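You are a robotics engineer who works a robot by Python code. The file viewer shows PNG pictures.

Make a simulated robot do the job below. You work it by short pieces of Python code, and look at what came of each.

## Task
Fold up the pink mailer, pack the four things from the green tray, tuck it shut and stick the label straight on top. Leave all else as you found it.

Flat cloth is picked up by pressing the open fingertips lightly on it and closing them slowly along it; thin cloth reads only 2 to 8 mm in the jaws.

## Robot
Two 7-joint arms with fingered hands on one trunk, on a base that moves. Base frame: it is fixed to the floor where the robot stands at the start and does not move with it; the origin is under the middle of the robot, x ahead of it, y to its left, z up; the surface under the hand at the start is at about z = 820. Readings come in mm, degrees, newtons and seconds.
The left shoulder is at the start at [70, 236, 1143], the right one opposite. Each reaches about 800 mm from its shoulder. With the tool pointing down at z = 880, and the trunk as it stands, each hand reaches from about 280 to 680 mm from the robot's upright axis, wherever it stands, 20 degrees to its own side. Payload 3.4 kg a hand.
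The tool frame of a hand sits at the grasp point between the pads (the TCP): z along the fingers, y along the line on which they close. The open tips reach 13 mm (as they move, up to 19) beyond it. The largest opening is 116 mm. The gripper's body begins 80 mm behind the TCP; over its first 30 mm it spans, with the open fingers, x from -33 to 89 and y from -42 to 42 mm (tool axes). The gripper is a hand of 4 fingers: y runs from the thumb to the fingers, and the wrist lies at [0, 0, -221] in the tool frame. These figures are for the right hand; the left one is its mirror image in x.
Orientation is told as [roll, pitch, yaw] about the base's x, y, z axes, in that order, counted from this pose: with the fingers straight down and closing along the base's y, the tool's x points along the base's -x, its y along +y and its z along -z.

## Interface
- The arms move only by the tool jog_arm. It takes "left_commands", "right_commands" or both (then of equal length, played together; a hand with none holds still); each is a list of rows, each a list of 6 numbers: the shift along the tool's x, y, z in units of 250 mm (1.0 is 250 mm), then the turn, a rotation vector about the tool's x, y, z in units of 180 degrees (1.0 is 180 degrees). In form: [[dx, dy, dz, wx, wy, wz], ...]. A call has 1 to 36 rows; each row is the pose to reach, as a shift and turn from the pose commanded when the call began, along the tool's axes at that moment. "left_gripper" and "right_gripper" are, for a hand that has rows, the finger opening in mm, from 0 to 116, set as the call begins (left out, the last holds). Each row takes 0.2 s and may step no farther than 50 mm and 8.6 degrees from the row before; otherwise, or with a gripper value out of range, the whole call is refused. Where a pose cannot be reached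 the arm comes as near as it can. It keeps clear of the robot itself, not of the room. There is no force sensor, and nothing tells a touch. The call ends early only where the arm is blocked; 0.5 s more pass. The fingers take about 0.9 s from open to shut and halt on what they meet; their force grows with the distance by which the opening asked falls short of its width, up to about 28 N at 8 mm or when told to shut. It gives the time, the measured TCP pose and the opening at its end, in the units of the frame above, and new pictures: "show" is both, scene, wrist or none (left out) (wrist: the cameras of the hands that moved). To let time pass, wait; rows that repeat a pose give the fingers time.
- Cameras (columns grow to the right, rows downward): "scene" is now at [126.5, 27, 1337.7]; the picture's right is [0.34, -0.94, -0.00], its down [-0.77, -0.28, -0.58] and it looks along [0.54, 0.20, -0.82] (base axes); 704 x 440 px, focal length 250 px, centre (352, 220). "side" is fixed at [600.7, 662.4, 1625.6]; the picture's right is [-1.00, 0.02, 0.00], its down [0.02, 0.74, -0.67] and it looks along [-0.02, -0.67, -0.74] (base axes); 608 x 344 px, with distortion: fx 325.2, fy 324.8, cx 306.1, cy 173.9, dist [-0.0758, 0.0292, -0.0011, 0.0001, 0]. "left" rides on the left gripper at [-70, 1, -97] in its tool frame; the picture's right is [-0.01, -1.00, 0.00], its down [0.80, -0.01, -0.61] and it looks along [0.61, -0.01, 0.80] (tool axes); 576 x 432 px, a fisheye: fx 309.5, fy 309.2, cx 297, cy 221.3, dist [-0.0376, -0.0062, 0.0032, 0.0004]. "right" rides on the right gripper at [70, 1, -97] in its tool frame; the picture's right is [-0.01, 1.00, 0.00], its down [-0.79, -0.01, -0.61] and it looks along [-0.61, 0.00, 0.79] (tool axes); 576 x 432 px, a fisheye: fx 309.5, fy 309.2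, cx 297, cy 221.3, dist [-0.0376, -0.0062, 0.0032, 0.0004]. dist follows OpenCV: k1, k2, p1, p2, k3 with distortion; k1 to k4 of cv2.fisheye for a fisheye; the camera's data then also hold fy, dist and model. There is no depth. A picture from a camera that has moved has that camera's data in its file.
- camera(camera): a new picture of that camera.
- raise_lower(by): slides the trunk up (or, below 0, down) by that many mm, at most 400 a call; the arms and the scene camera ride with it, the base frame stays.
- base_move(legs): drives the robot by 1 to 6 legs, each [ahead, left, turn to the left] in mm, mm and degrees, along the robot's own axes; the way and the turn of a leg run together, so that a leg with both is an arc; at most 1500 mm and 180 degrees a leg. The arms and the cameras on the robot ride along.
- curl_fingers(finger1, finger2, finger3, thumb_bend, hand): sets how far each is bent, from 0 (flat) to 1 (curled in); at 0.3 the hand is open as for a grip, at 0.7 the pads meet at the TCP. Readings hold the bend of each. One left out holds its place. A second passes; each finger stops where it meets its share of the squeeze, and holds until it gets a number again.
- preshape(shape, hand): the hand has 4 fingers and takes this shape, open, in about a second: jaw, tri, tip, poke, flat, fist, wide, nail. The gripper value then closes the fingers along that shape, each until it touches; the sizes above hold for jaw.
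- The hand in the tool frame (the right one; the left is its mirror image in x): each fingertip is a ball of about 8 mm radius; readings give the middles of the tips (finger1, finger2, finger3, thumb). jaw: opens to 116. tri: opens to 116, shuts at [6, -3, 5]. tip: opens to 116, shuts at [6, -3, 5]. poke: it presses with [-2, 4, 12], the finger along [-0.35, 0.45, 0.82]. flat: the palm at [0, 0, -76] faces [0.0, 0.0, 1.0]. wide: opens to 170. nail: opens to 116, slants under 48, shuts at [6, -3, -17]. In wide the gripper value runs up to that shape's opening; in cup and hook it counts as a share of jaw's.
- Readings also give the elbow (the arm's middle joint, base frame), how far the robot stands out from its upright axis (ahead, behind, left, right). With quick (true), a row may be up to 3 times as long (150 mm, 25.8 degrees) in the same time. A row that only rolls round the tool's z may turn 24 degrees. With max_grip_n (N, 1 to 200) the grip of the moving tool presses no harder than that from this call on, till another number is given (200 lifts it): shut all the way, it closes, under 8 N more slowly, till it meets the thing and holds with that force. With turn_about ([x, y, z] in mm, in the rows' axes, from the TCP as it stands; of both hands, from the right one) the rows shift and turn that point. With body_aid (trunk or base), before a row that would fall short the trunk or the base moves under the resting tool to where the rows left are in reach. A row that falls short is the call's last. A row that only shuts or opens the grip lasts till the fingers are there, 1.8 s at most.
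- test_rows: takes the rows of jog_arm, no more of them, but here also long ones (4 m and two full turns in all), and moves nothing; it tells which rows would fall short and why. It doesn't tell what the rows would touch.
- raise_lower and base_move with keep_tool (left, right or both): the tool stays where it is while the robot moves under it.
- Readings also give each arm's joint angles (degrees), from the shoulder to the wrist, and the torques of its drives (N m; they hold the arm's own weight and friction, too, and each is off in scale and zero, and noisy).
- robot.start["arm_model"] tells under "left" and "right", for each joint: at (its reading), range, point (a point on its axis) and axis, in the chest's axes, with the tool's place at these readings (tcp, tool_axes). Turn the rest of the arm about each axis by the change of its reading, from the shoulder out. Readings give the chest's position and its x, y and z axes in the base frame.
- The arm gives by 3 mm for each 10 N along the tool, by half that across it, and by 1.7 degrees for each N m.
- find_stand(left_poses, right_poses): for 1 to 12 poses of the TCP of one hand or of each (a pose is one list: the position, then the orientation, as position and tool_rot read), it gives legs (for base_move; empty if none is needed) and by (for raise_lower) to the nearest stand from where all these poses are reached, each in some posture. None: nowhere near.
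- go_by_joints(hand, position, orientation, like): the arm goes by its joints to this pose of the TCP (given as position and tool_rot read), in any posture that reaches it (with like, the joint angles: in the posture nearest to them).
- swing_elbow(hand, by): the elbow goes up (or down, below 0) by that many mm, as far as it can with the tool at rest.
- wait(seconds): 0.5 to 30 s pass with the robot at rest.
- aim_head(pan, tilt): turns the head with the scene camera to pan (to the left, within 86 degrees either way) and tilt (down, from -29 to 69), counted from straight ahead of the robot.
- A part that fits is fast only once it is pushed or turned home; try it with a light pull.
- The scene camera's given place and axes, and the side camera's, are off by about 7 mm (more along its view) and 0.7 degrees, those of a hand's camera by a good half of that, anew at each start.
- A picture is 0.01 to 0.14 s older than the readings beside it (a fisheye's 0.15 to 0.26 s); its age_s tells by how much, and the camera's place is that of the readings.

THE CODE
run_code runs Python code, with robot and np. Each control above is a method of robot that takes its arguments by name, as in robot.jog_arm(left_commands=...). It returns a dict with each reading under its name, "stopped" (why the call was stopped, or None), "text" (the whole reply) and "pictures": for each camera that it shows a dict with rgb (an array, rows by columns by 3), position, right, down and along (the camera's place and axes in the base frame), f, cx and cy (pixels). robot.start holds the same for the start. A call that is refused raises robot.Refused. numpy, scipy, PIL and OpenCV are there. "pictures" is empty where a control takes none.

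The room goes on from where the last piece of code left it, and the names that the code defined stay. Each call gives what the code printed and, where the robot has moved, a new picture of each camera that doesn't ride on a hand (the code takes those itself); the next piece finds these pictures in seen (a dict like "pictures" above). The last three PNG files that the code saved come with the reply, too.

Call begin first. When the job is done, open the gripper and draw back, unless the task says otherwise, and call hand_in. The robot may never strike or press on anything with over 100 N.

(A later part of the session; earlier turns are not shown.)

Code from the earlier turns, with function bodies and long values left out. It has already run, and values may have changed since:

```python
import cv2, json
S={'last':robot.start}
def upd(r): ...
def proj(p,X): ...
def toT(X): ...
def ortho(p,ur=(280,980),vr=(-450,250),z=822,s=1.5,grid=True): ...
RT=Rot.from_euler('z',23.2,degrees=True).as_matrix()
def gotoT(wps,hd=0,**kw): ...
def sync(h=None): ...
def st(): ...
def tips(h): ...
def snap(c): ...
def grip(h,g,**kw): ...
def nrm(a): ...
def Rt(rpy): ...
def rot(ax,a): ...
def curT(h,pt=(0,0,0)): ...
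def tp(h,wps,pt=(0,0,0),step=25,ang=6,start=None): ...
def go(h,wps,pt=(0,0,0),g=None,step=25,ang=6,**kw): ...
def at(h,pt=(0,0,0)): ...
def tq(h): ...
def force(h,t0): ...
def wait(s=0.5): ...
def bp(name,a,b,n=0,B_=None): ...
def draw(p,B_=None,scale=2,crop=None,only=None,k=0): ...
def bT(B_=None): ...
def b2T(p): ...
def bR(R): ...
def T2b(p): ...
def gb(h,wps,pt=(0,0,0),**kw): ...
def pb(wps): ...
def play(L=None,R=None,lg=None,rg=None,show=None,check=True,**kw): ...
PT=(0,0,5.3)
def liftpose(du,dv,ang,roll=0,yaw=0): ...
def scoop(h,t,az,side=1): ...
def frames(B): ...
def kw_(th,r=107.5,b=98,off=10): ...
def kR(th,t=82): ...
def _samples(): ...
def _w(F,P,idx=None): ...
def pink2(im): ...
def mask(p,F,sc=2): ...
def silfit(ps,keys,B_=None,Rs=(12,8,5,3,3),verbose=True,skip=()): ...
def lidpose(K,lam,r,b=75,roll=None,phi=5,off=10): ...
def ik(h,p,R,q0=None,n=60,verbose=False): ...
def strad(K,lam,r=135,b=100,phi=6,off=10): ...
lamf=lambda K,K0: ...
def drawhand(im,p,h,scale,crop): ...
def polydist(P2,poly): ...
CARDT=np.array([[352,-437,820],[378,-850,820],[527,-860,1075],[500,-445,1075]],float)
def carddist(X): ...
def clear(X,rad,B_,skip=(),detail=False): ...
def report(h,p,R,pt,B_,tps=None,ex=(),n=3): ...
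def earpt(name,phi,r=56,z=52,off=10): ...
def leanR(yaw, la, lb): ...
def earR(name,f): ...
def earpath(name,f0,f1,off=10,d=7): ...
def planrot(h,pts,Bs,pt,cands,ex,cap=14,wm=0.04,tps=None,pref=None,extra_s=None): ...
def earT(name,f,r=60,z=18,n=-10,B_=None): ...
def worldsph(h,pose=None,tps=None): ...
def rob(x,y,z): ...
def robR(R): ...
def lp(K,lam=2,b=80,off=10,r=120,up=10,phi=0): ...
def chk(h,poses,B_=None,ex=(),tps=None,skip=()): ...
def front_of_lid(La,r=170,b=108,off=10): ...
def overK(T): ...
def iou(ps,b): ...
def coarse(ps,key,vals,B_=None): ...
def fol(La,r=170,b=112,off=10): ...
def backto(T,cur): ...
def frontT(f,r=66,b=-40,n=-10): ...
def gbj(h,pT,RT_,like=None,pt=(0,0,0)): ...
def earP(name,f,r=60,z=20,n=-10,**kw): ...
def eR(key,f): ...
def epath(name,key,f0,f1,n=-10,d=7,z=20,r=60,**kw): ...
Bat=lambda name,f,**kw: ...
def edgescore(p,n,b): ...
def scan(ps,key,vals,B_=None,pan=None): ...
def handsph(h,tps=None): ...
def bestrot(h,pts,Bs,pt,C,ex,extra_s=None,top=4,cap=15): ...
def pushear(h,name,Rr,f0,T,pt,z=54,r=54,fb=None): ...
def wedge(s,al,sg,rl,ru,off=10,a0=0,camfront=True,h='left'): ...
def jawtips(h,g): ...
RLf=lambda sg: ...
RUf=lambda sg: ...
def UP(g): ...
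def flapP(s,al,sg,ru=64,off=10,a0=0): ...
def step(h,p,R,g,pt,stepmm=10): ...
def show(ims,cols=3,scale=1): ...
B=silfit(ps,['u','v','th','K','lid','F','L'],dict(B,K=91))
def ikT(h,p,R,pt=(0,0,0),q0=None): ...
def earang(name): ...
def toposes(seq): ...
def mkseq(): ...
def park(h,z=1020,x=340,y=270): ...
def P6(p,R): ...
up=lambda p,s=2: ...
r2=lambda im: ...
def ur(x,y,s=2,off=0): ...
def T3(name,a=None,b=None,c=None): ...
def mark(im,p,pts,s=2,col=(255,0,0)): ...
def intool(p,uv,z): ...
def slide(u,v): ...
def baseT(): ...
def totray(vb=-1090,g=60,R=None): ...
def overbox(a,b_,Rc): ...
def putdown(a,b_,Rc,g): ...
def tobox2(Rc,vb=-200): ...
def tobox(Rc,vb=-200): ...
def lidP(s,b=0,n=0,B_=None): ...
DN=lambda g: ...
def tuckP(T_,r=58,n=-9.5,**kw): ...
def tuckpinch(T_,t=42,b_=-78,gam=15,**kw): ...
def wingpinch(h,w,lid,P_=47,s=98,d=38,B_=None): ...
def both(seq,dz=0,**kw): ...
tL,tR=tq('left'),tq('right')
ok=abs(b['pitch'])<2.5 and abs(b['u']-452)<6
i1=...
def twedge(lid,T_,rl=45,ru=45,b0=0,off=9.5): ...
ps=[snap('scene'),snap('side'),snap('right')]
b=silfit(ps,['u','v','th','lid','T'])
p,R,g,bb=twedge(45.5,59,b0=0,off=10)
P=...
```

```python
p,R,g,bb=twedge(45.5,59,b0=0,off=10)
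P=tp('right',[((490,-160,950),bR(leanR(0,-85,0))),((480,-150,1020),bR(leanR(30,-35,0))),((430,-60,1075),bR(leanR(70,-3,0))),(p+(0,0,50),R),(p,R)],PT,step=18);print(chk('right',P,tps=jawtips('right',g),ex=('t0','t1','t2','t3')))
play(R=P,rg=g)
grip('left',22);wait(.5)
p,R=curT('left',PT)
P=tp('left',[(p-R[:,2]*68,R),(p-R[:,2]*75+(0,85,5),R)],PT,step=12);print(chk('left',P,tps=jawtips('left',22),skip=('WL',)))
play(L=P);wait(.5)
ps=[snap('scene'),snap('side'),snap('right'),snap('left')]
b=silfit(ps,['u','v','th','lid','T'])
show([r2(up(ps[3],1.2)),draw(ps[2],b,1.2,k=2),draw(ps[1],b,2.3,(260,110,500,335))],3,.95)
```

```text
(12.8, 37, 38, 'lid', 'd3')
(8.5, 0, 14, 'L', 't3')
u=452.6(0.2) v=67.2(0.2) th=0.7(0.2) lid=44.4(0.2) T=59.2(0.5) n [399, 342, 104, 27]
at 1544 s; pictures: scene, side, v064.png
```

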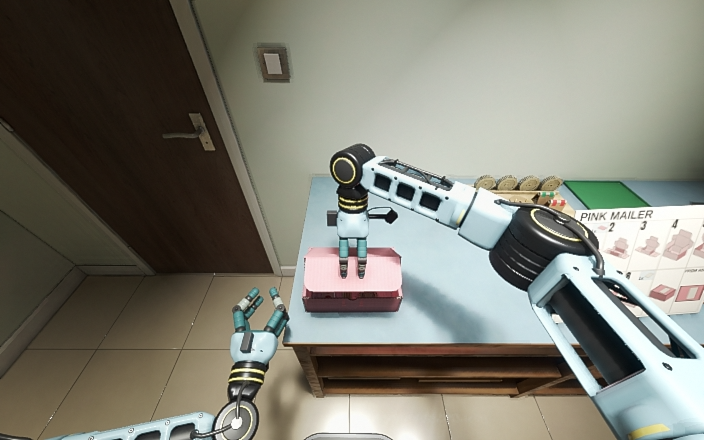

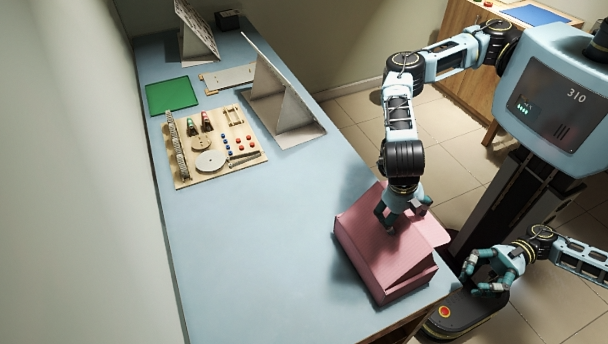

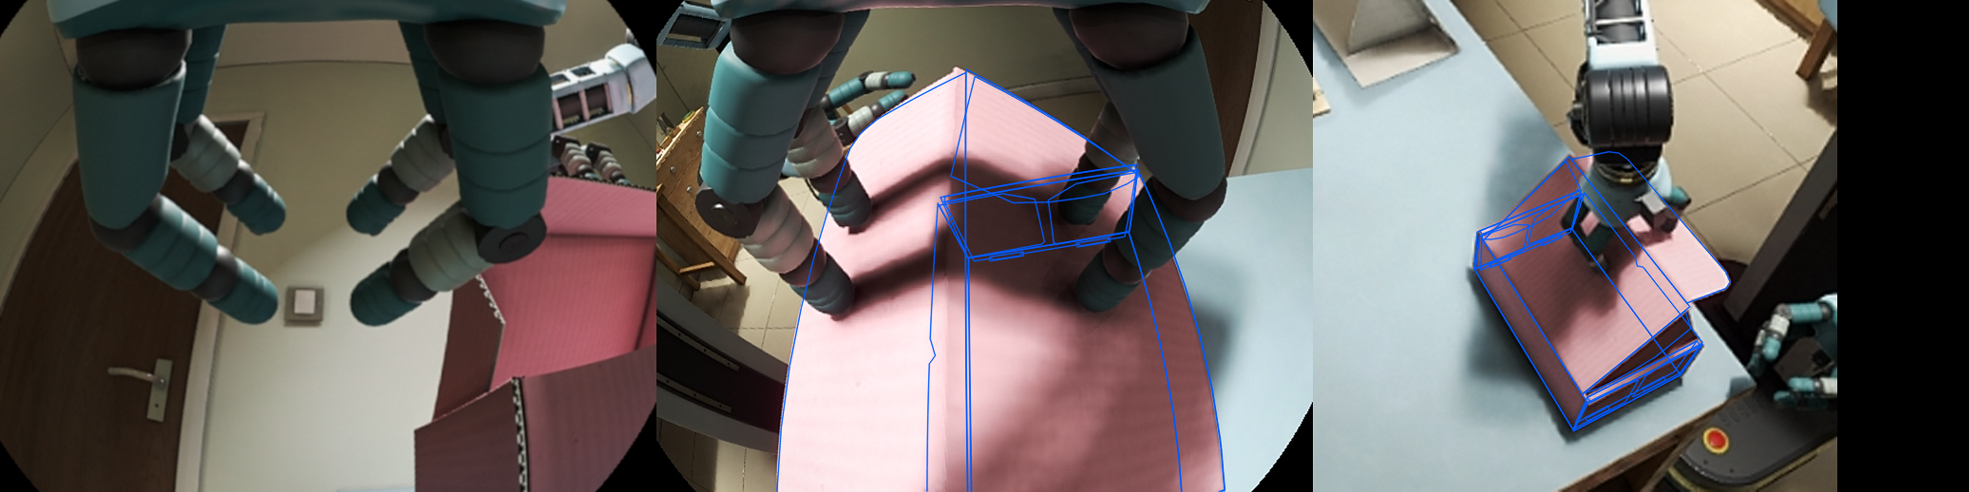

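```python
B.update(u=452.6,v=67.6,th=0.6,lid=44.6,T=59.3)
go('left',[((520,330,960),bR(leanR(180,-80,0))),((540,300,1000),bR(leanR(180,-25,10)))],PT,g=90,step=20)
upd(robot.base_move(legs=[[28.,0.,0.]],keep_tool='both'));sync()
FRL=(-19,0,5.3);Rb=leanR(180,0,10)
for a in (86,88,90):print(a,report('left',b2T((a,40,62)),bR(Rb),np.array(FRL),B,jawtips('left',90),n=4))
P=tp('left',pb([((100,130,130),Rb),((100,40,100),Rb),((98,40,62),Rb),((89,40,62),Rb)]),FRL,step=15)
RS=worldsph('right');dl=min((np.linalg.norm(worldsph('left',(toT(p),RT.T@R))[:,None,:3]-RS[None,:,:3],axis=2)-worldsph('left')[:,None,3]-RS[None,:,3]).min() for p,R in P);print(chk('left',P),dl)
play(L=P);wait(.5);st()
ps=[snap('scene'),snap('side'),snap('right'),snap('left')]
b=silfit(ps,['u','v','th','lid','T','F'])
show([draw(ps[3],b,1.2,k=2),draw(ps[0],b,3,(260,170,450,340)),draw(ps[1],b,2.3,(260,110,500,335))],3,.95)
```

```text
86 K/d3:-0 lid/d3:-0 WL/d3:6 L1/d3:10
88 K/d3:2 lid/d3:2 WL/d3:8 L1/d3:12
90 K/d3:4 lid/d3:4 WL/d3:9 L1/d3:13
(3.1, 18, 19, 'K', 't0') 10.505644920345077
left [559.5 110.  889.7] [  10.1    0.2 -179.4] jaw 88.5 err [-0.7  0.3  1.2] q [ 66   9 -69  50  68 -80 -52] elb [ 306.  320. 1139.]
right [419.9  68.5 996.1] [14.5  0.1 90.3] jaw 72.4 err [ 0.3  0.6 -0.6] q [  80   11  -82   76   92 -100 -115] elb [ 313. -192. 1202.]
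t 1556.5 base [-23.  75.] -0.8 chest z 1244.2
u=452.9(0.3) v=67.3(0.2) th=0.7(0.2) lid=42.2(0.2) T=64.5(0.5) F=84.7(1.1) n [398, 277, 102, 80]
at 1557 s; pictures: scene, side, v065.png
```

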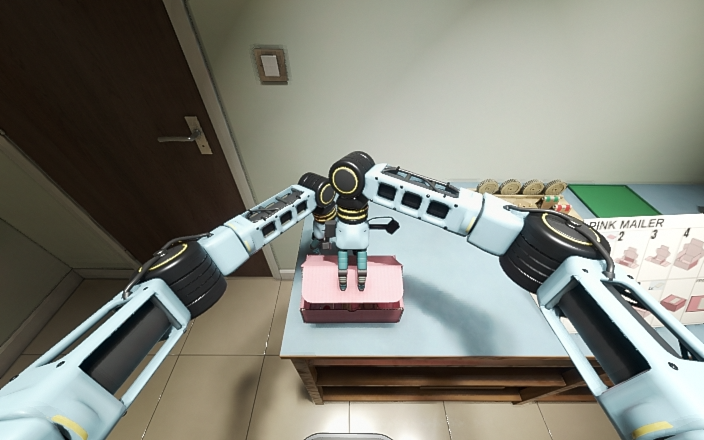

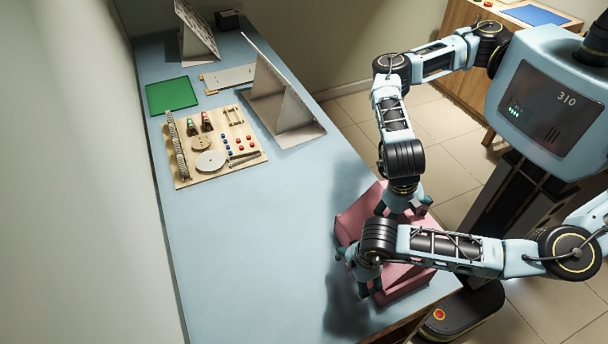

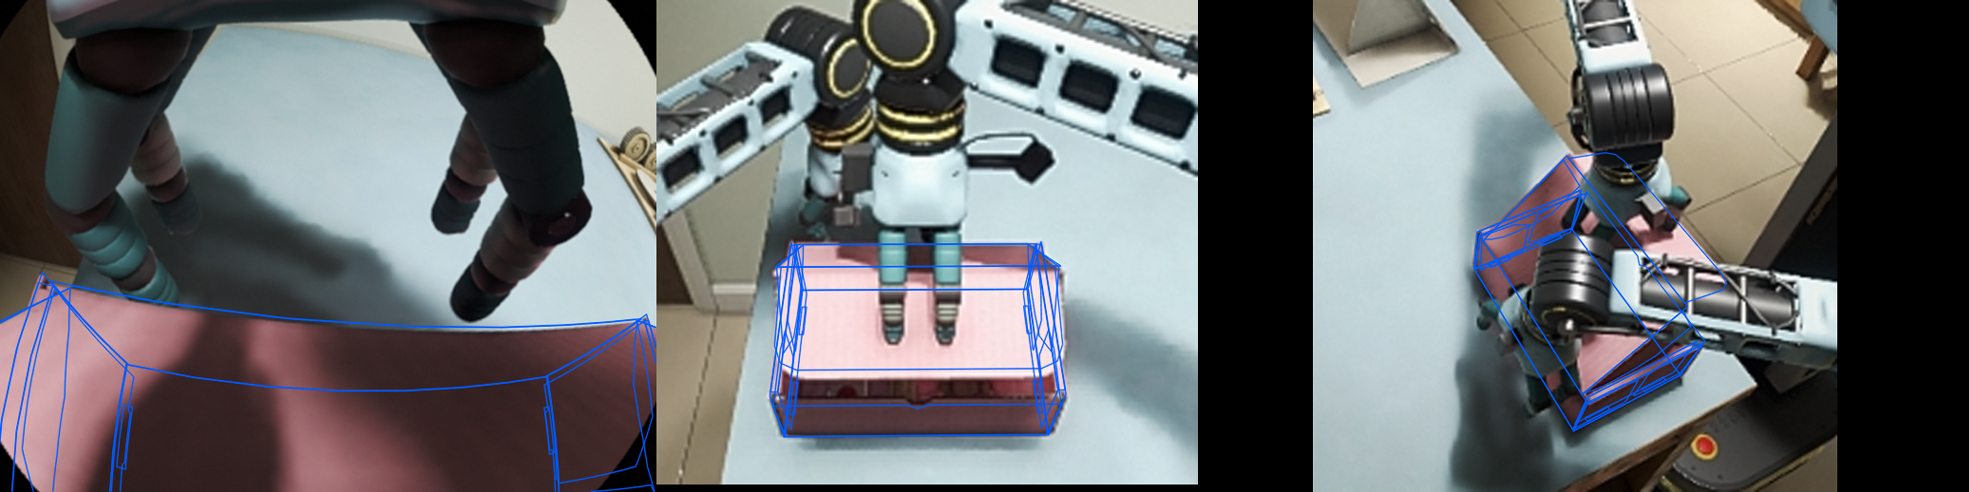

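```python
gb('left',[((86.5,40,62),Rb)],FRL)
for l,T_ in [(46,73),(47,85),(48,96),(50,106),(51,114)]:
    p,R,g,bb=twedge(l,T_);step('right',p,R,g,np.array(PT));print(l,T_,round(g,1),S['last']['right_gripper_width'],np.array(S['last']['right_fingertips'])[:,1])
wait(.5)
ps=[snap('scene'),snap('side'),snap('right'),snap('left')]
b=dict(B,lid=51,T=108,F=86.5);b=silfit(ps,['u','v','th','lid','T'],b)
show([draw(ps[2],b,1.5,k=2),cv2.resize(ps[0]['rgb'][210:340,285:420],None,fx=5,fy=5,interpolation=cv2.INTER_CUBIC),cv2.resize(ps[1]['rgb'][190:320,340:460],None,fx=5,fy=5,interpolation=cv2.INTER_CUBIC)],3,.78)
```

```text
46 73 67.6 51.4 [ 34.6  33.  -33.5 -33. ]
47 85 63.2 60.7 [ 40.   38.9 -38.3 -38.6]
48 96 58.3 58.9 [ 38.   39.8 -35.7 -37.2]
50 106 53.3 53.5 [ 36.4  36.8 -34.1 -34.6]
51 114 49.0 49.7 [ 34.4  34.6 -31.9 -32.8]
u=458.0(0.2) v=68.2(0.2) th=1.0(0.1) lid=55.3(0.2) T=99.2(0.4) n [322, 297, 130, 83]
at 1563 s; pictures: scene, side
```

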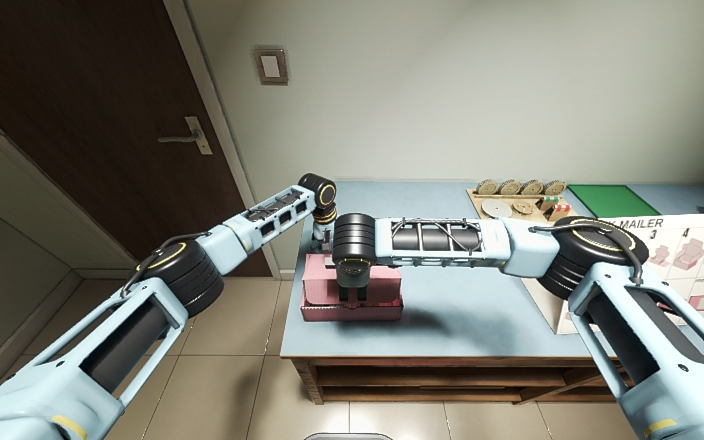

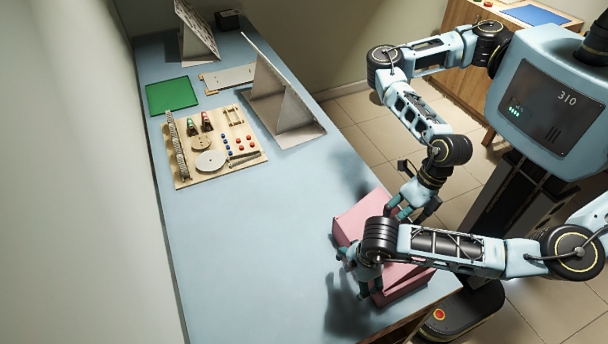

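View /workdir/runs/start0/v066.png

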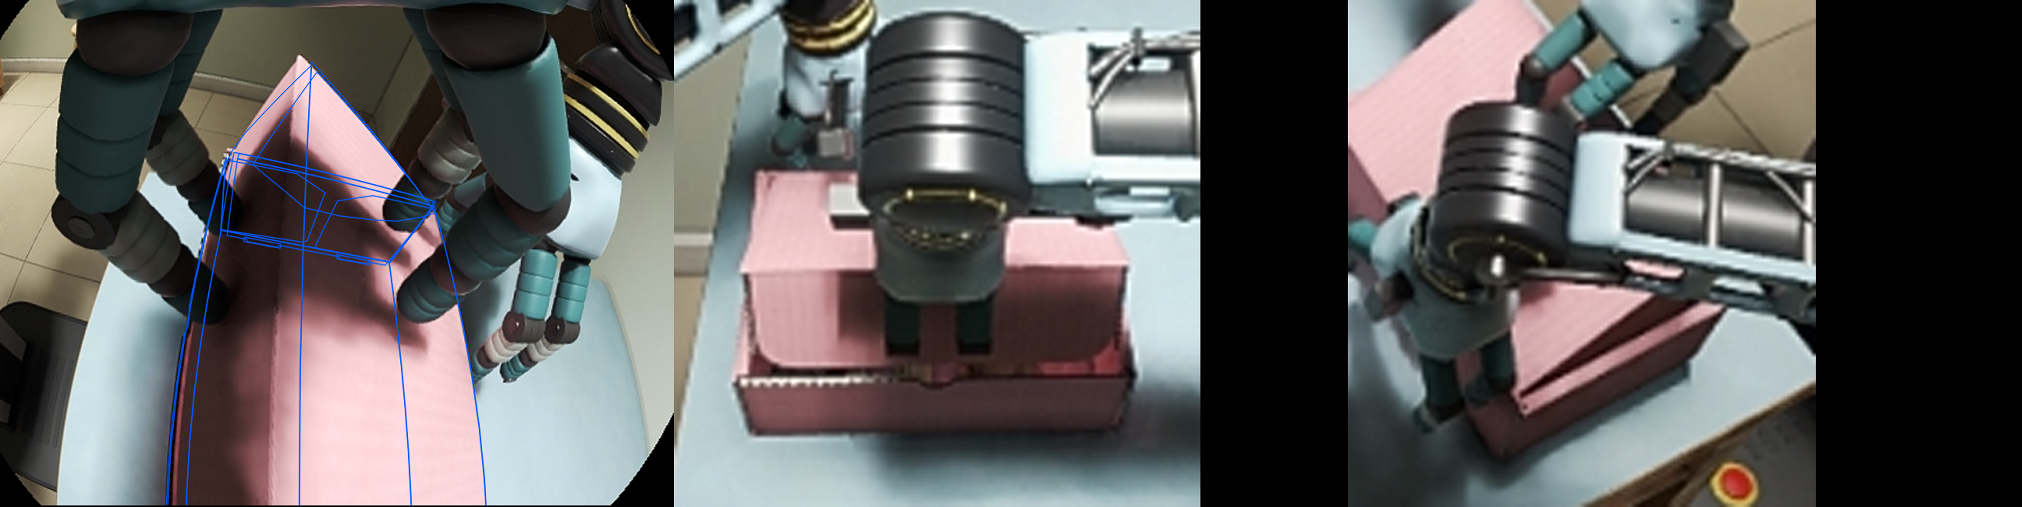

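```python
p=ps[2];print(T2b(toT(p['position'])).round())
g_=lambda im,gm=.6:(255*(im/255.)**gm).astype(np.uint8)
q=dict(p,rgb=g_(p['rgb']))
cr=(380,0,480,320)
show([r2(cv2.resize(q['rgb'][0:320,350:480],None,fx=3.4,fy=3.4,interpolation=cv2.INTER_CUBIC)),draw(q,b,3.4,(350,0,480,320),only=('F','T'),k=2),draw(ps[0],b,5,(285,190,420,340),only=('F','T','lid'))],3)
```

```text
[-61. -69. 238.]
at 1563 s; pictures: none, as the robot has not moved
```

View /workdir/runs/start0/v067.png

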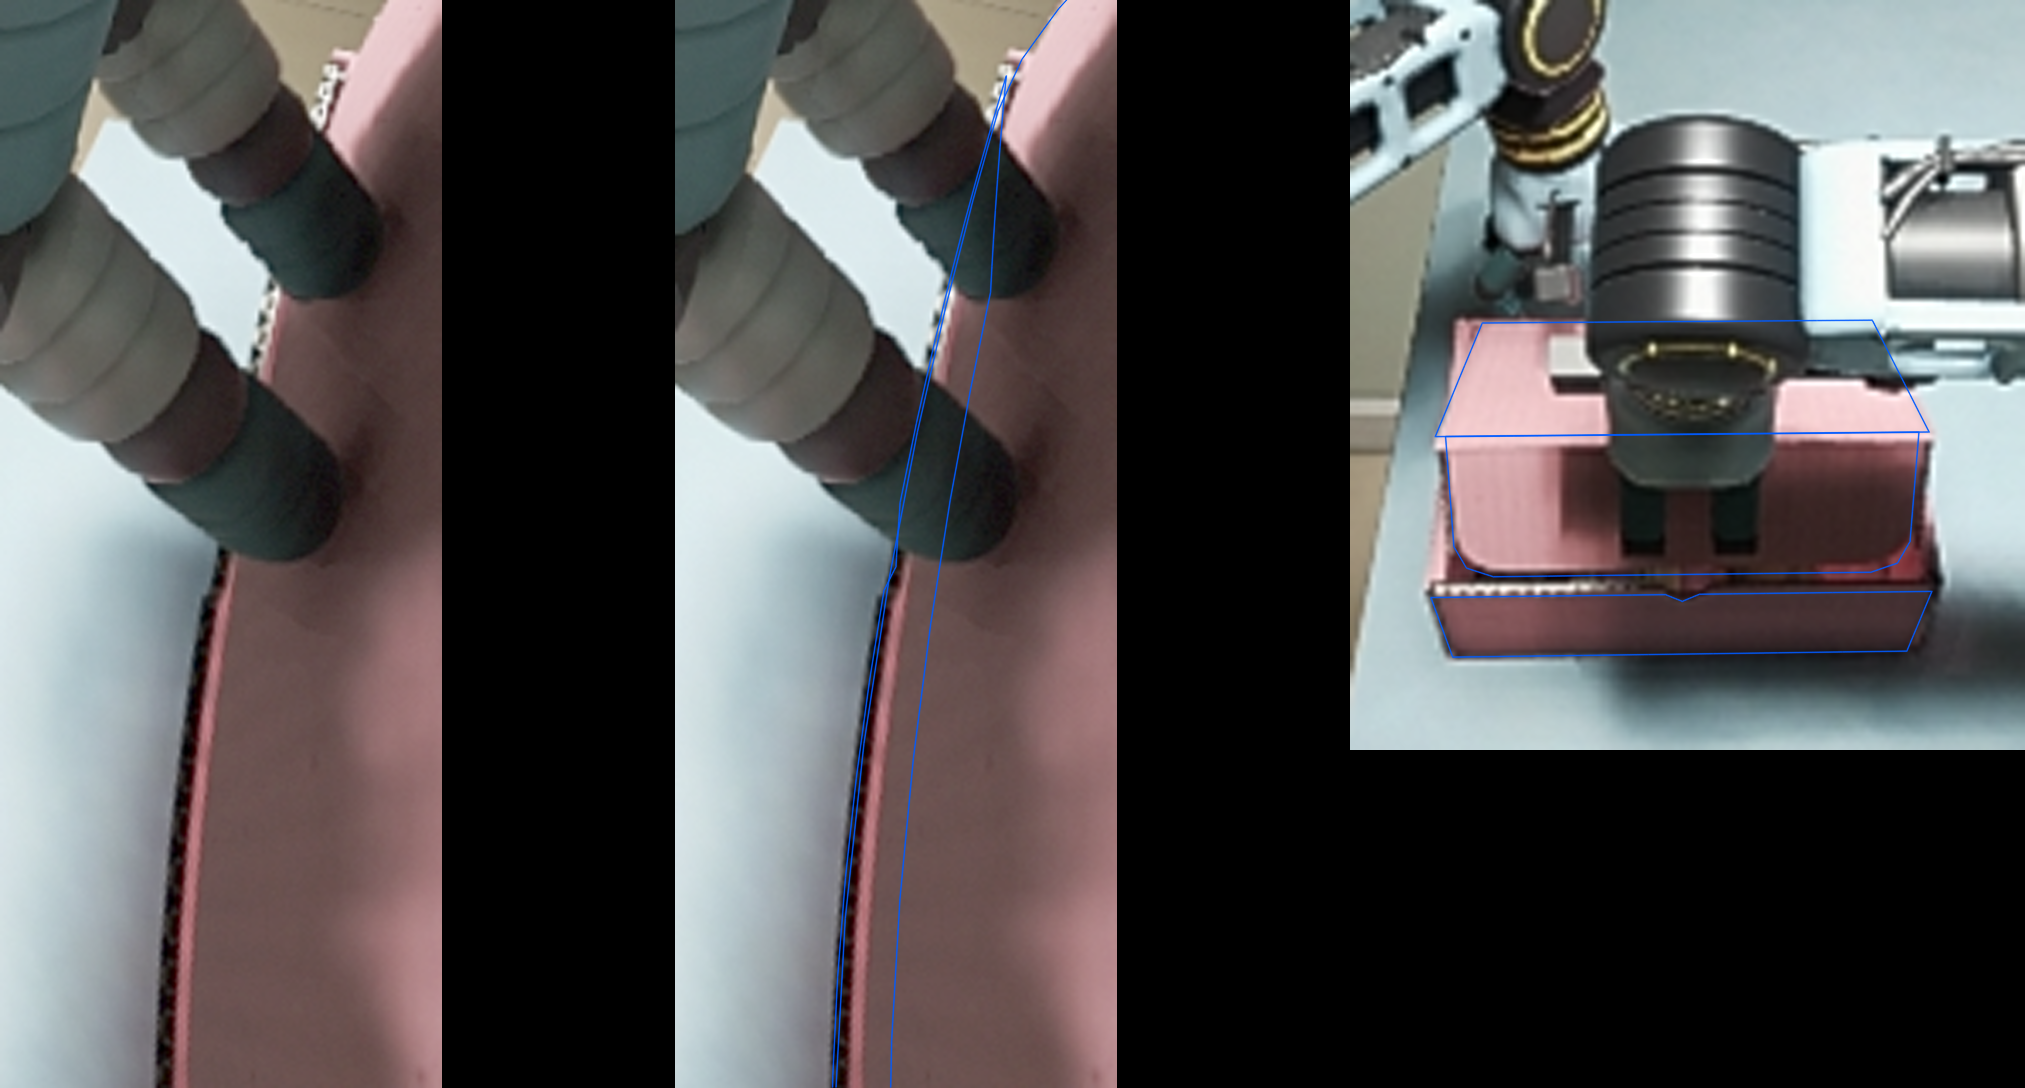

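```python
B.update(u=456.5,v=68.0,th=0.9)
def swing(h,deg,n=None,d=(0,0,0)):
    p,R=curT(h);H=b2T((76.5,0,81));ax=-bT()[:3,1];n=n or int(abs(deg)/2)+1
    return go(h,[(H+rot(ax,deg*k/n)@(p-H)+np.array(d)*k/n,rot(ax,deg*k/n)@R) for k in range(1,n+1)],step=10)
grip('right',45)
swing('right',5);wait(.5)
p1=snap('right');s1=snap('scene');print(T2b(tips('right')).round(1))
q=g_(p1['rgb'])
show([r2(cv2.resize(q[0:320,330:500],None,fx=2.4,fy=2.4,interpolation=cv2.INTER_CUBIC)),cv2.resize(s1['rgb'][200:340,285:420],None,fx=5.4,fy=5.4,interpolation=cv2.INTER_CUBIC)],2)
```

```text
[[-69.  -19.1 124.2]
 [-68.5  18.3 124. ]
 [-12.2  18.4 148.1]
 [-13.2 -19.4 148. ]]
at 1566 s; pictures: scene, side, v068.png
```

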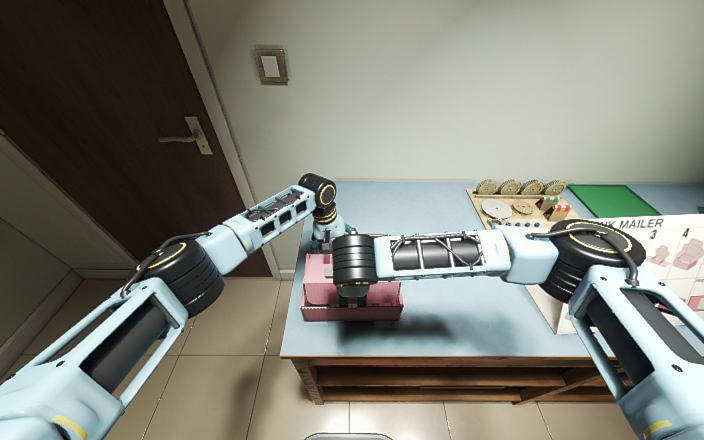

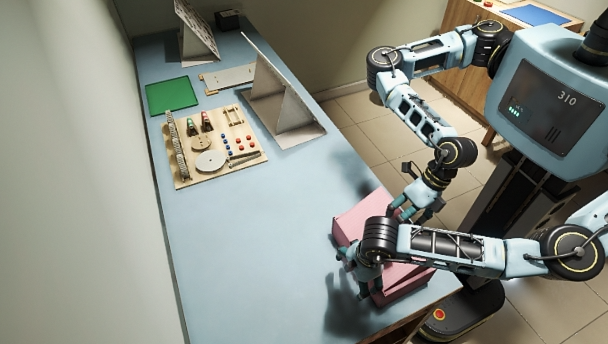

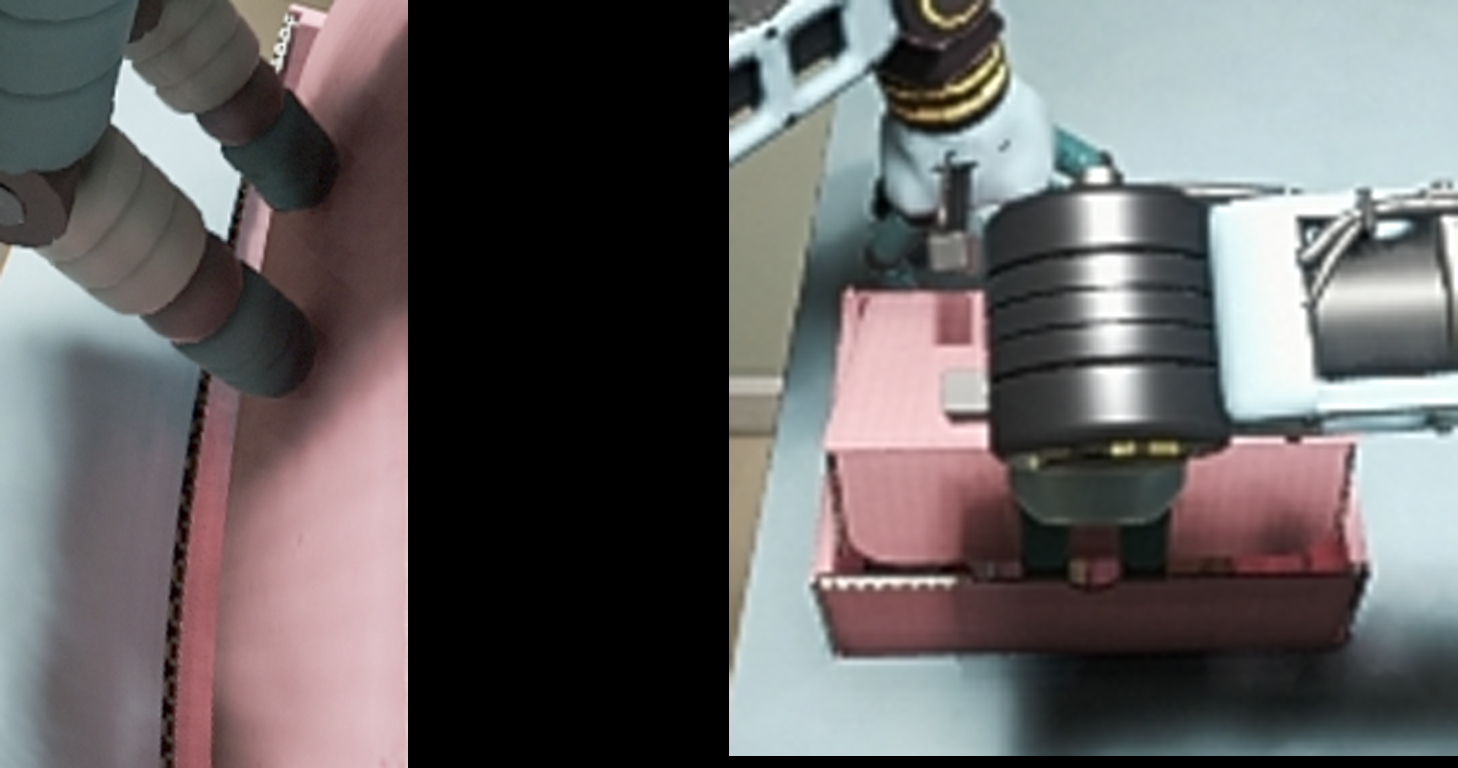

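```python
swing('right',12);wait(.5)
print(T2b(tips('right')).round(1))
p1=snap('right');s1=snap('scene');sd=snap('side')
b=silfit([p1,s1,sd],['u','v','th','lid'],dict(B,lid=70,T=104,F=86.5))
q=g_(p1['rgb'])
show([r2(cv2.resize(q[0:380,300:520],None,fx=2,fy=2,interpolation=cv2.INTER_CUBIC)),cv2.resize(s1['rgb'][200:340,285:420],None,fx=5.4,fy=5.4,interpolation=cv2.INTER_CUBIC)],2)
```

```text
[[-74.7 -18.5  90.5]
 [-73.8  19.4  90.8]
 [-23.5  18.9 126.8]
 [-24.3 -18.9 126.4]]
u=459.1(0.3) v=68.4(0.3) th=1.2(0.2) lid=69.0(0.4) n [158, 246, 307]
at 1568 s; pictures: scene, side, v069.png
```

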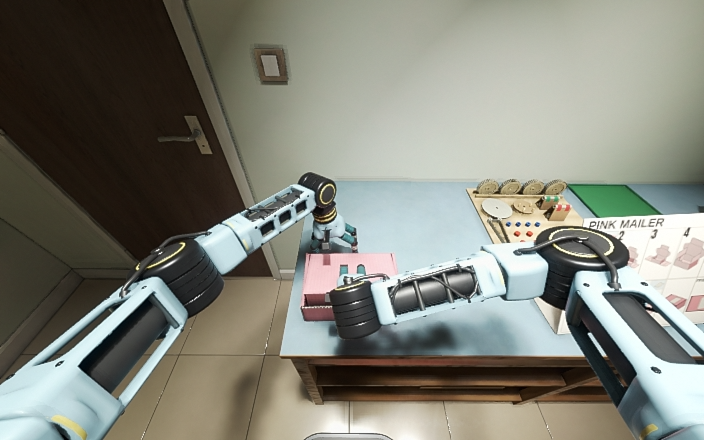

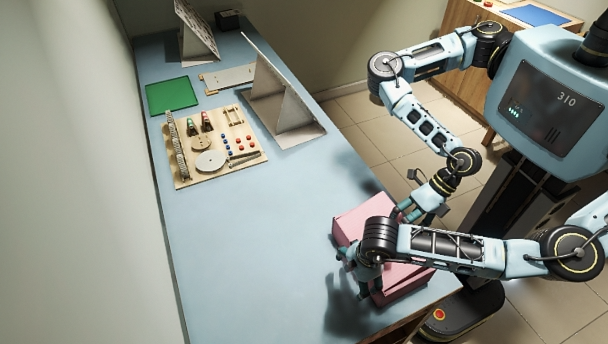

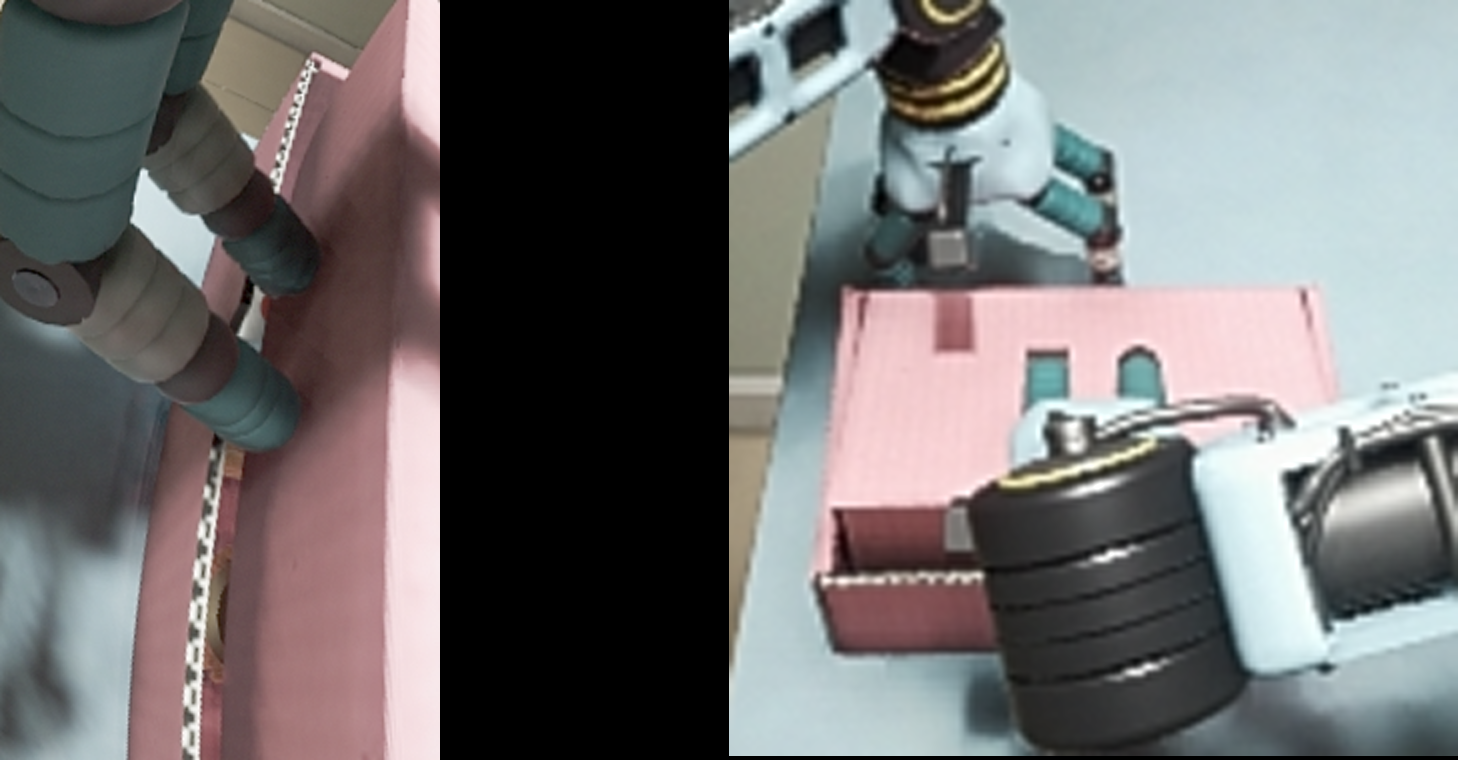

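```python
pu,R=curT('right',DN(45))
Rv=bR(leanR(90,0,0))
step('right',pu,rot((0,1,0),8)@R,54,DN(54),stepmm=5)
step('right',pu,rot((0,1,0),20)@R,62,DN(62),stepmm=5)
step('right',pu,bR(leanR(90,-3,0)),70,DN(70),stepmm=5)
print(T2b(tips('right')).round(1))
t0R=tq('right');H=b2T((78,0,81));ax=-bT()[:3,1];Rv=bR(leanR(90,-3,0))
def arcP(deg): return H+rot(ax,deg)@(pu-H)
go('right',[(arcP(d),Rv) for d in np.arange(2,15.1,2)],DN(70),step=10);wait(.5);print(force('right',t0R),T2b(tips('right')).round(1))
p1=snap('right');s1=snap('scene');sd=snap('side')
b=silfit([p1,s1,sd],['u','v','th','lid','F'],dict(B,lid=83,T=95,F=86.5))
show([r2(up(p1,1.6)),cv2.resize(s1['rgb'][200:340,285:420],None,fx=5,fy=5,interpolation=cv2.INTER_CUBIC)],2)
```

```text
[[-106.6  -21.   120.9]
 [-108.1   17.   121.4]
 [ -23.    17.9  124.9]
 [ -21.9  -20.7  125.1]]
[1.3 0.9 0.5] [[-113.8  -20.5   96.2]
 [-115.2   17.5   96.6]
 [ -29.6   19.   100.5]
 [ -29.1  -20.1  100.7]]
u=459.1(0.3) v=68.4(0.2) th=1.0(0.2) lid=81.1(0.3) F=86.7(0.4) n [108, 245, 303]
at 1574 s; pictures: scene, side, v070.png
```

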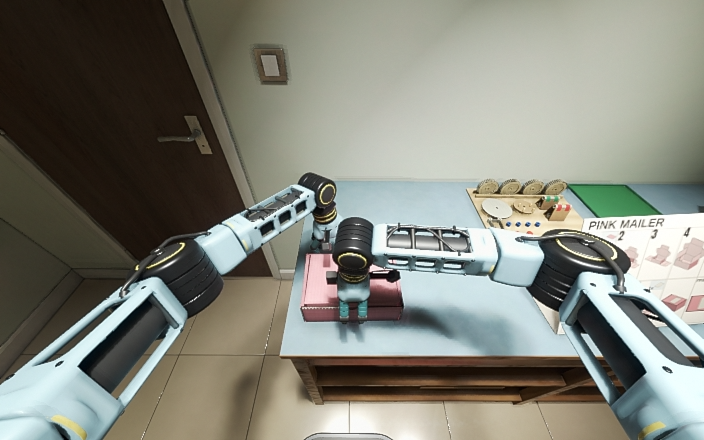

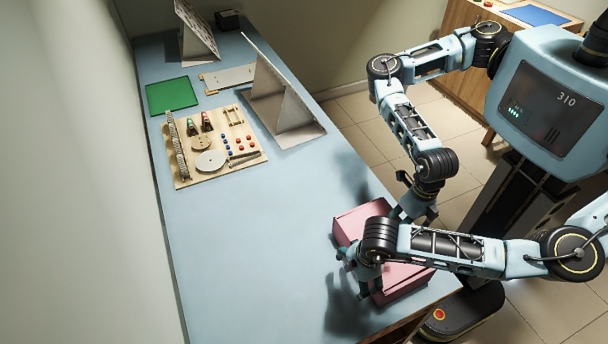

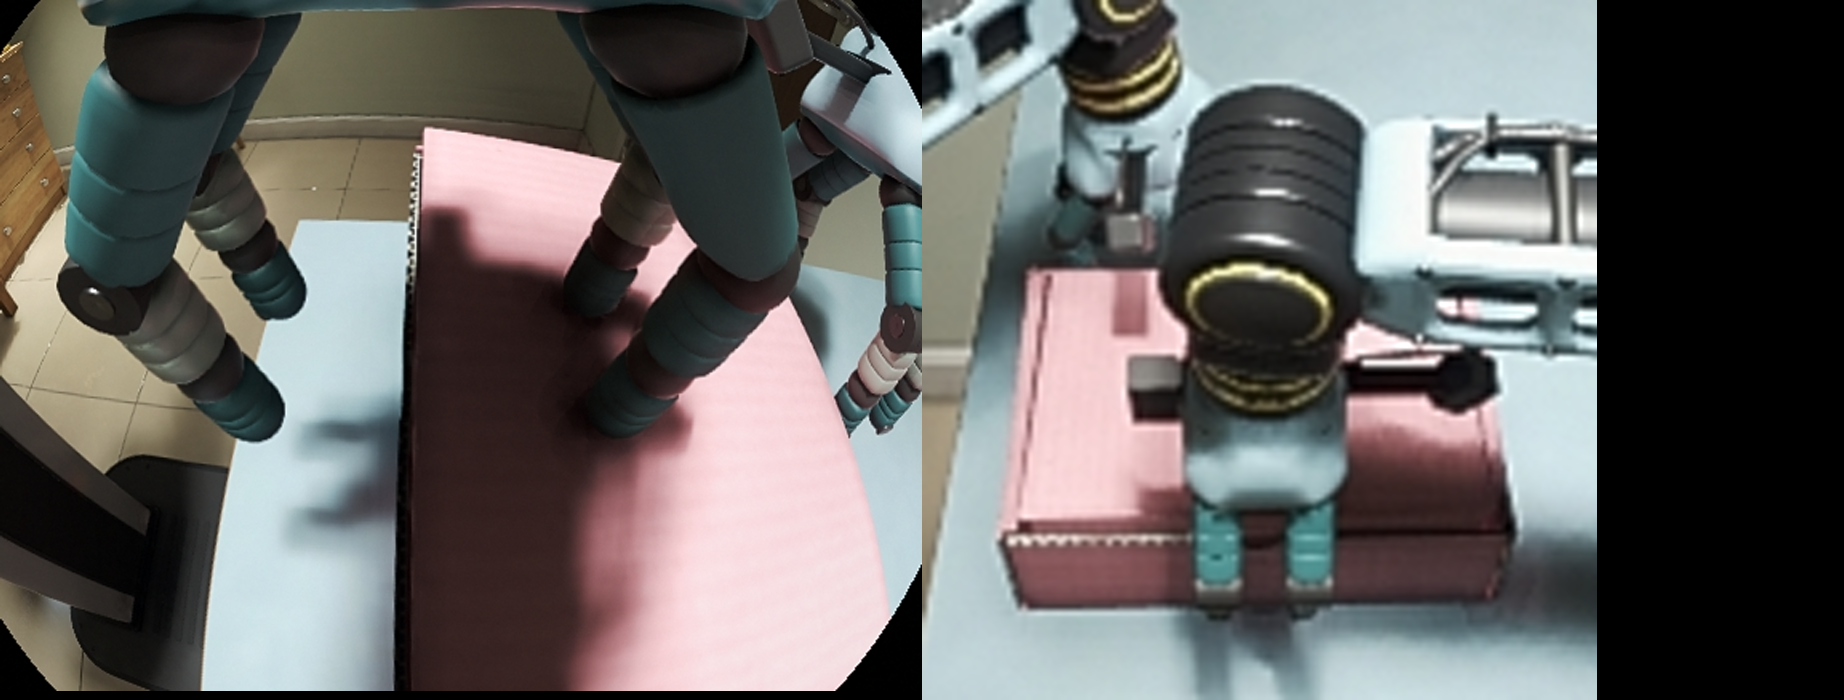

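```python
p,_=curT('right',DN(70));t0R=tq('right')
for k in range(1,13):
    go('right',[(p-(0,0,1.5*k),None)],DN(70));F=force('right',t0R);print(k,T2b(at('right',DN(70))).round(1),F)
    if F[2]>9:break
pp=snap('right')
go('right',[(p+(0,0,25),None)],DN(70),step=4);wait(1)
p1=snap('right');s1=snap('scene');sd=snap('side')
b=silfit([p1,s1,sd],['u','v','th','lid','F'],dict(B,lid=88,T=91,F=87))
show([r2(up(pp,1.2)),r2(up(p1,1.2)),cv2.resize(s1['rgb'][210:340,285:420],None,fx=4,fy=4,interpolation=cv2.INTER_CUBIC)],3,.95)
```

```text
1 [-28.3  -0.1  99.7] [ 0.5 -0.   2.1]
2 [-30.3  -1.6  97.5] [-0.5 -0.8  2.4]
3 [-30.2  -1.5  97.3] [-0.9 -1.3  3. ]
4 [-31.1  -0.8  94.7] [-0.5 -1.2  3. ]
5 [-31.1  -0.7  94.4] [-0.7 -0.4  2.4]
6 [-31.4  -1.6  91.6] [-0.7 -0.4  1.1]
7 [-29.   -1.8  89.6] [-0.3  1.7  1.1]
8 [-29.   -2.2  89.6] [-0.8 -0.7  2.7]
9 [-31.4  -0.9  87.2] [-0.6  0.9  1.9]
10 [-31.   -0.9  87.2] [1.4 1.9 4.5]
11 [-30.9  -0.7  86.6] [1.  0.3 6.9]
12 [-30.7  -0.6  86.6] [ 0.4 -1.9 10.2]
u=458.4(0.3) v=68.8(0.2) th=1.6(0.2) lid=90.8(20.0) F=88.1(0.3) n [133, 286, 275]
at 1585 s; pictures: scene, side, v071.png
```

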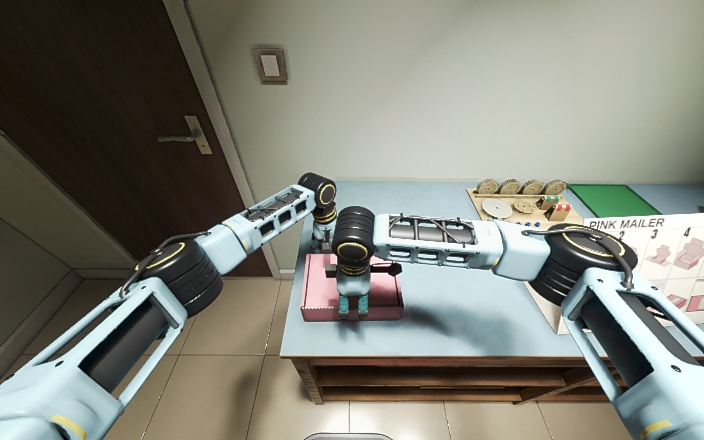

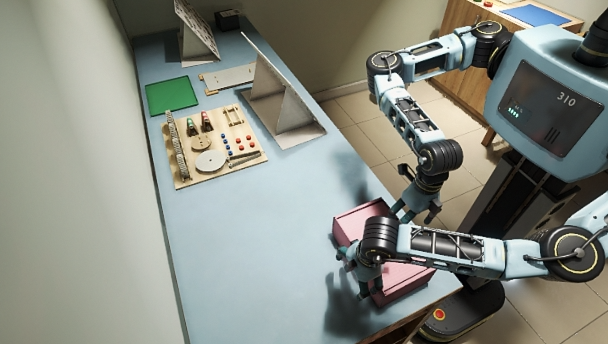

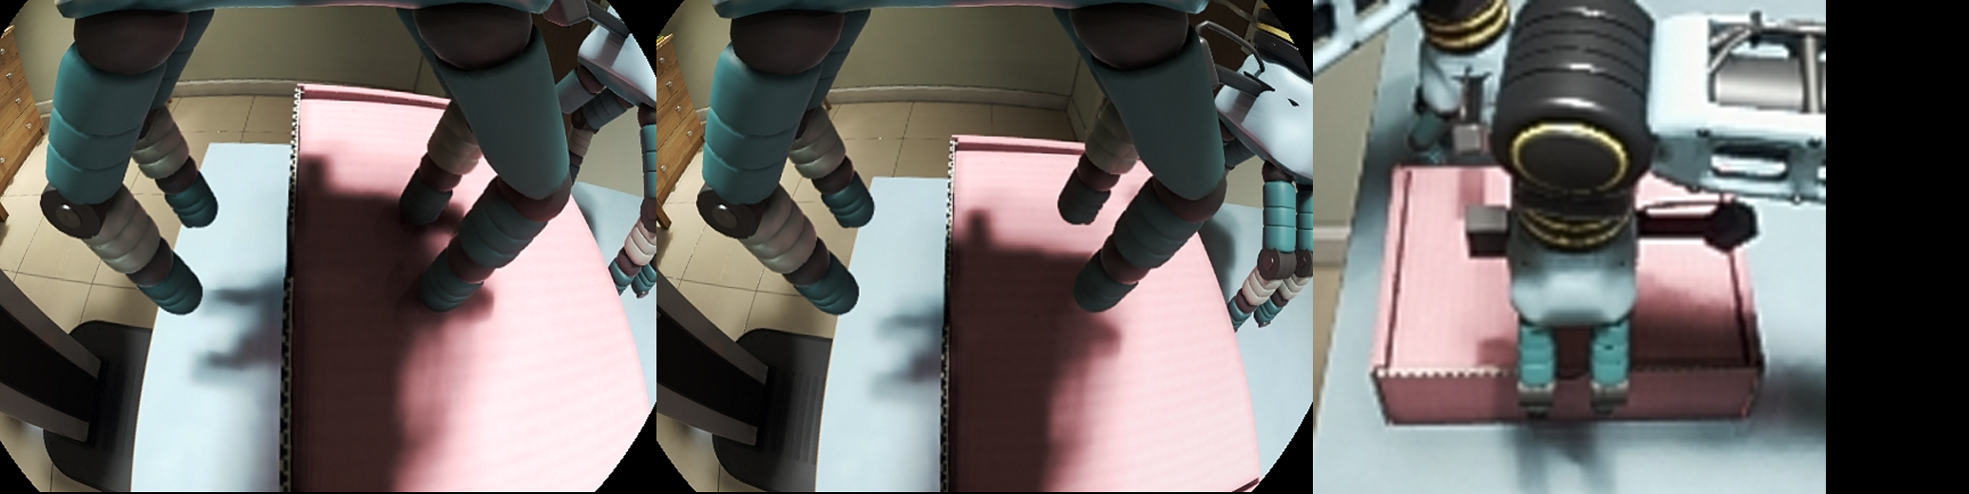

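```python
B.update(u=458.4,v=68.8,th=1.4,lid=91,T=90,F=88)
gb('left',[((100,40,62),None),((100,120,130),None)],FRL);go('left',[((380,350,1060),Rt((0,0,170)))],PT)
go('right',[((400,68,1000),Rt((0,0,45))),((420,68,965),Rt((0,0,0)))],PT,g=116);wait(1.5)
p1=snap('right');s1=snap('scene');sd=snap('side')
b=silfit([p1,s1,sd],['u','v','th','F','L','R']);B.update(b)
show([r2(up(p1,1.6)),ortho(p1,(360,560),(-70,210),902,3.4)],2)
pTop=p1
```

```text
u=456.6(0.2) v=68.5(0.3) th=1.4(0.1) F=88.1(0.3) L=89.8(0.4) R=87.4(0.3) n [262, 317, 344]
at 1596 s; pictures: scene, side, v072.png
```

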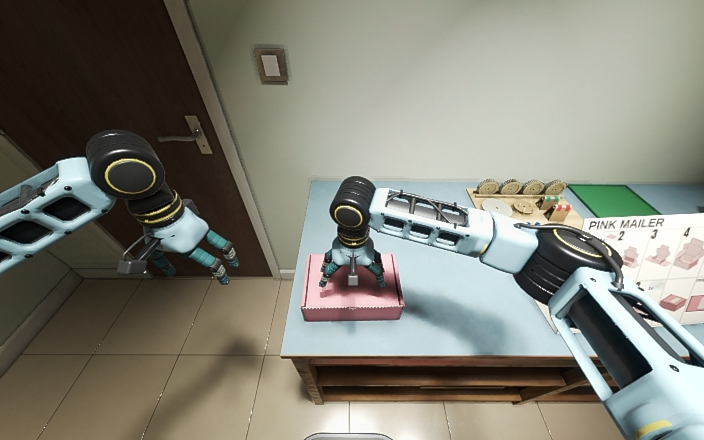

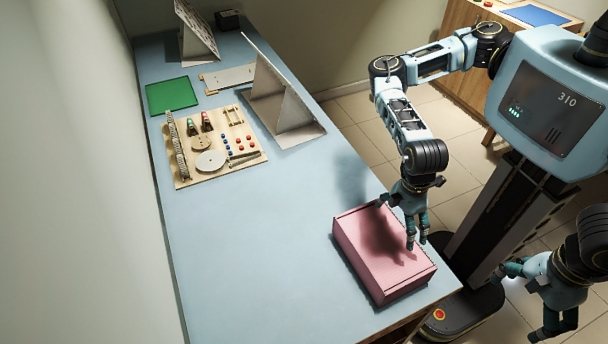

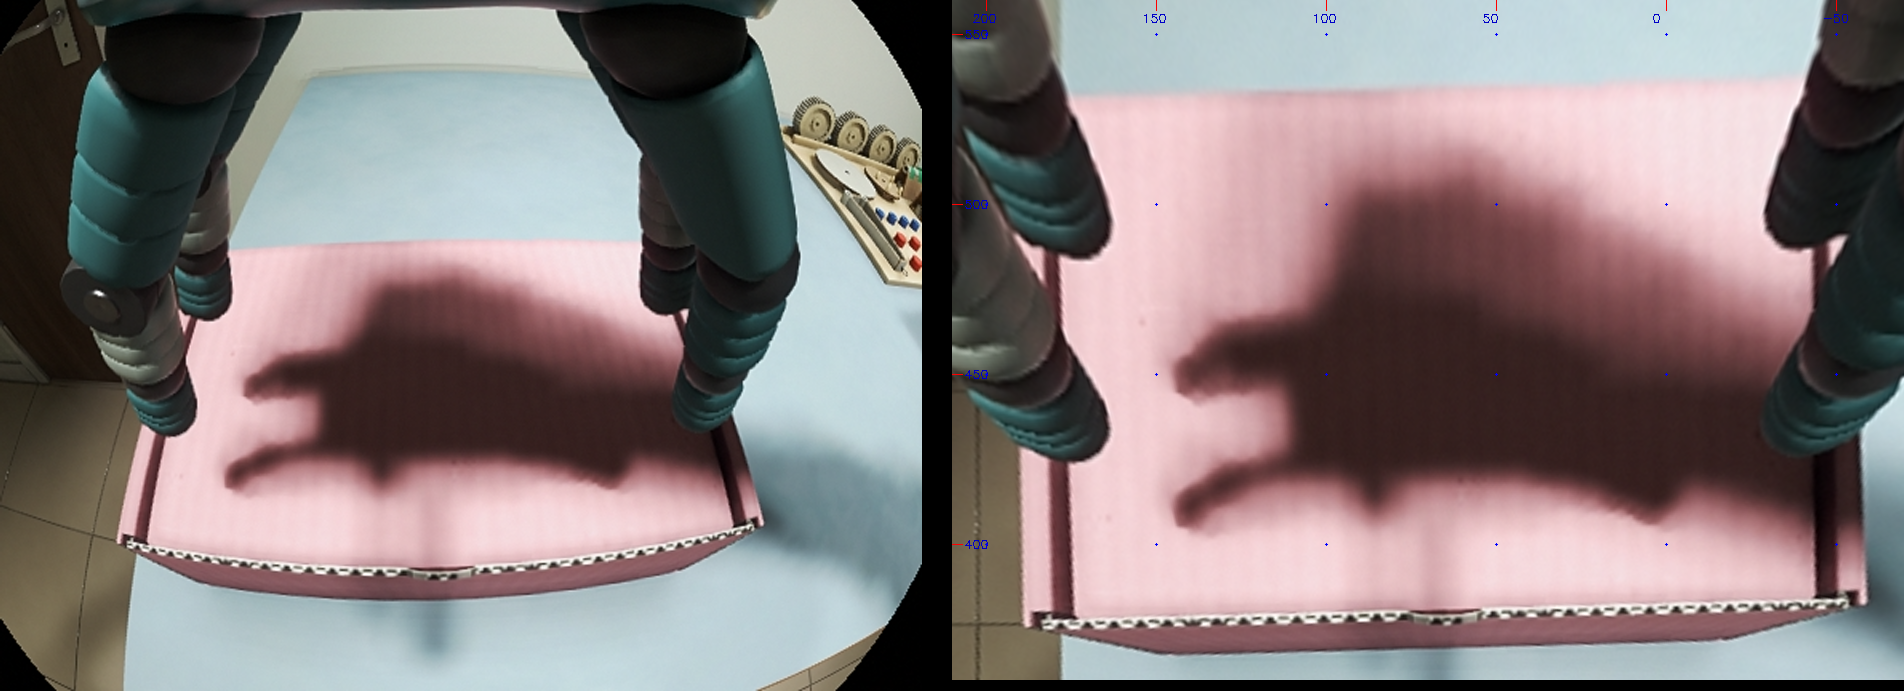

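```python
go('right',[((380,-50,1060),Rt((0,0,5)))],PT,g=100);park('right',z=1080);park('left',z=1080)
gotoT([(-170,75,0),(-170,-500,0)])
go('right',[((270,-770,960),leanR(0,-22,0))],PT,g=116);wait(.6)
pc=snap('right')
o=CARDT[0];e1=nrm(CARDT[1]-o);n_=nrm(np.cross(e1,CARDT[3]-o));e2=np.cross(n_,e1)
def planeview(p,o,e1,e2,r1,r2_,s):
    xs=np.arange(r1[0],r1[1],1/s);ys=np.arange(r2_[1],r2_[0],-1/s);X=o+xs[None,:,None]*e1+ys[:,None,None]*e2
    m=proj(p,X.reshape(-1,3)@RT.T).reshape(len(ys),len(xs),2).astype(np.float32);return cv2.remap(np.ascontiguousarray(p['rgb']),m[...,0],m[...,1],cv2.INTER_CUBIC)
show([planeview(pc,o,e1,e2,(150,440),(-10,150),6)],1)
```

```text
at 1609 s; pictures: scene, side, v073.png
```

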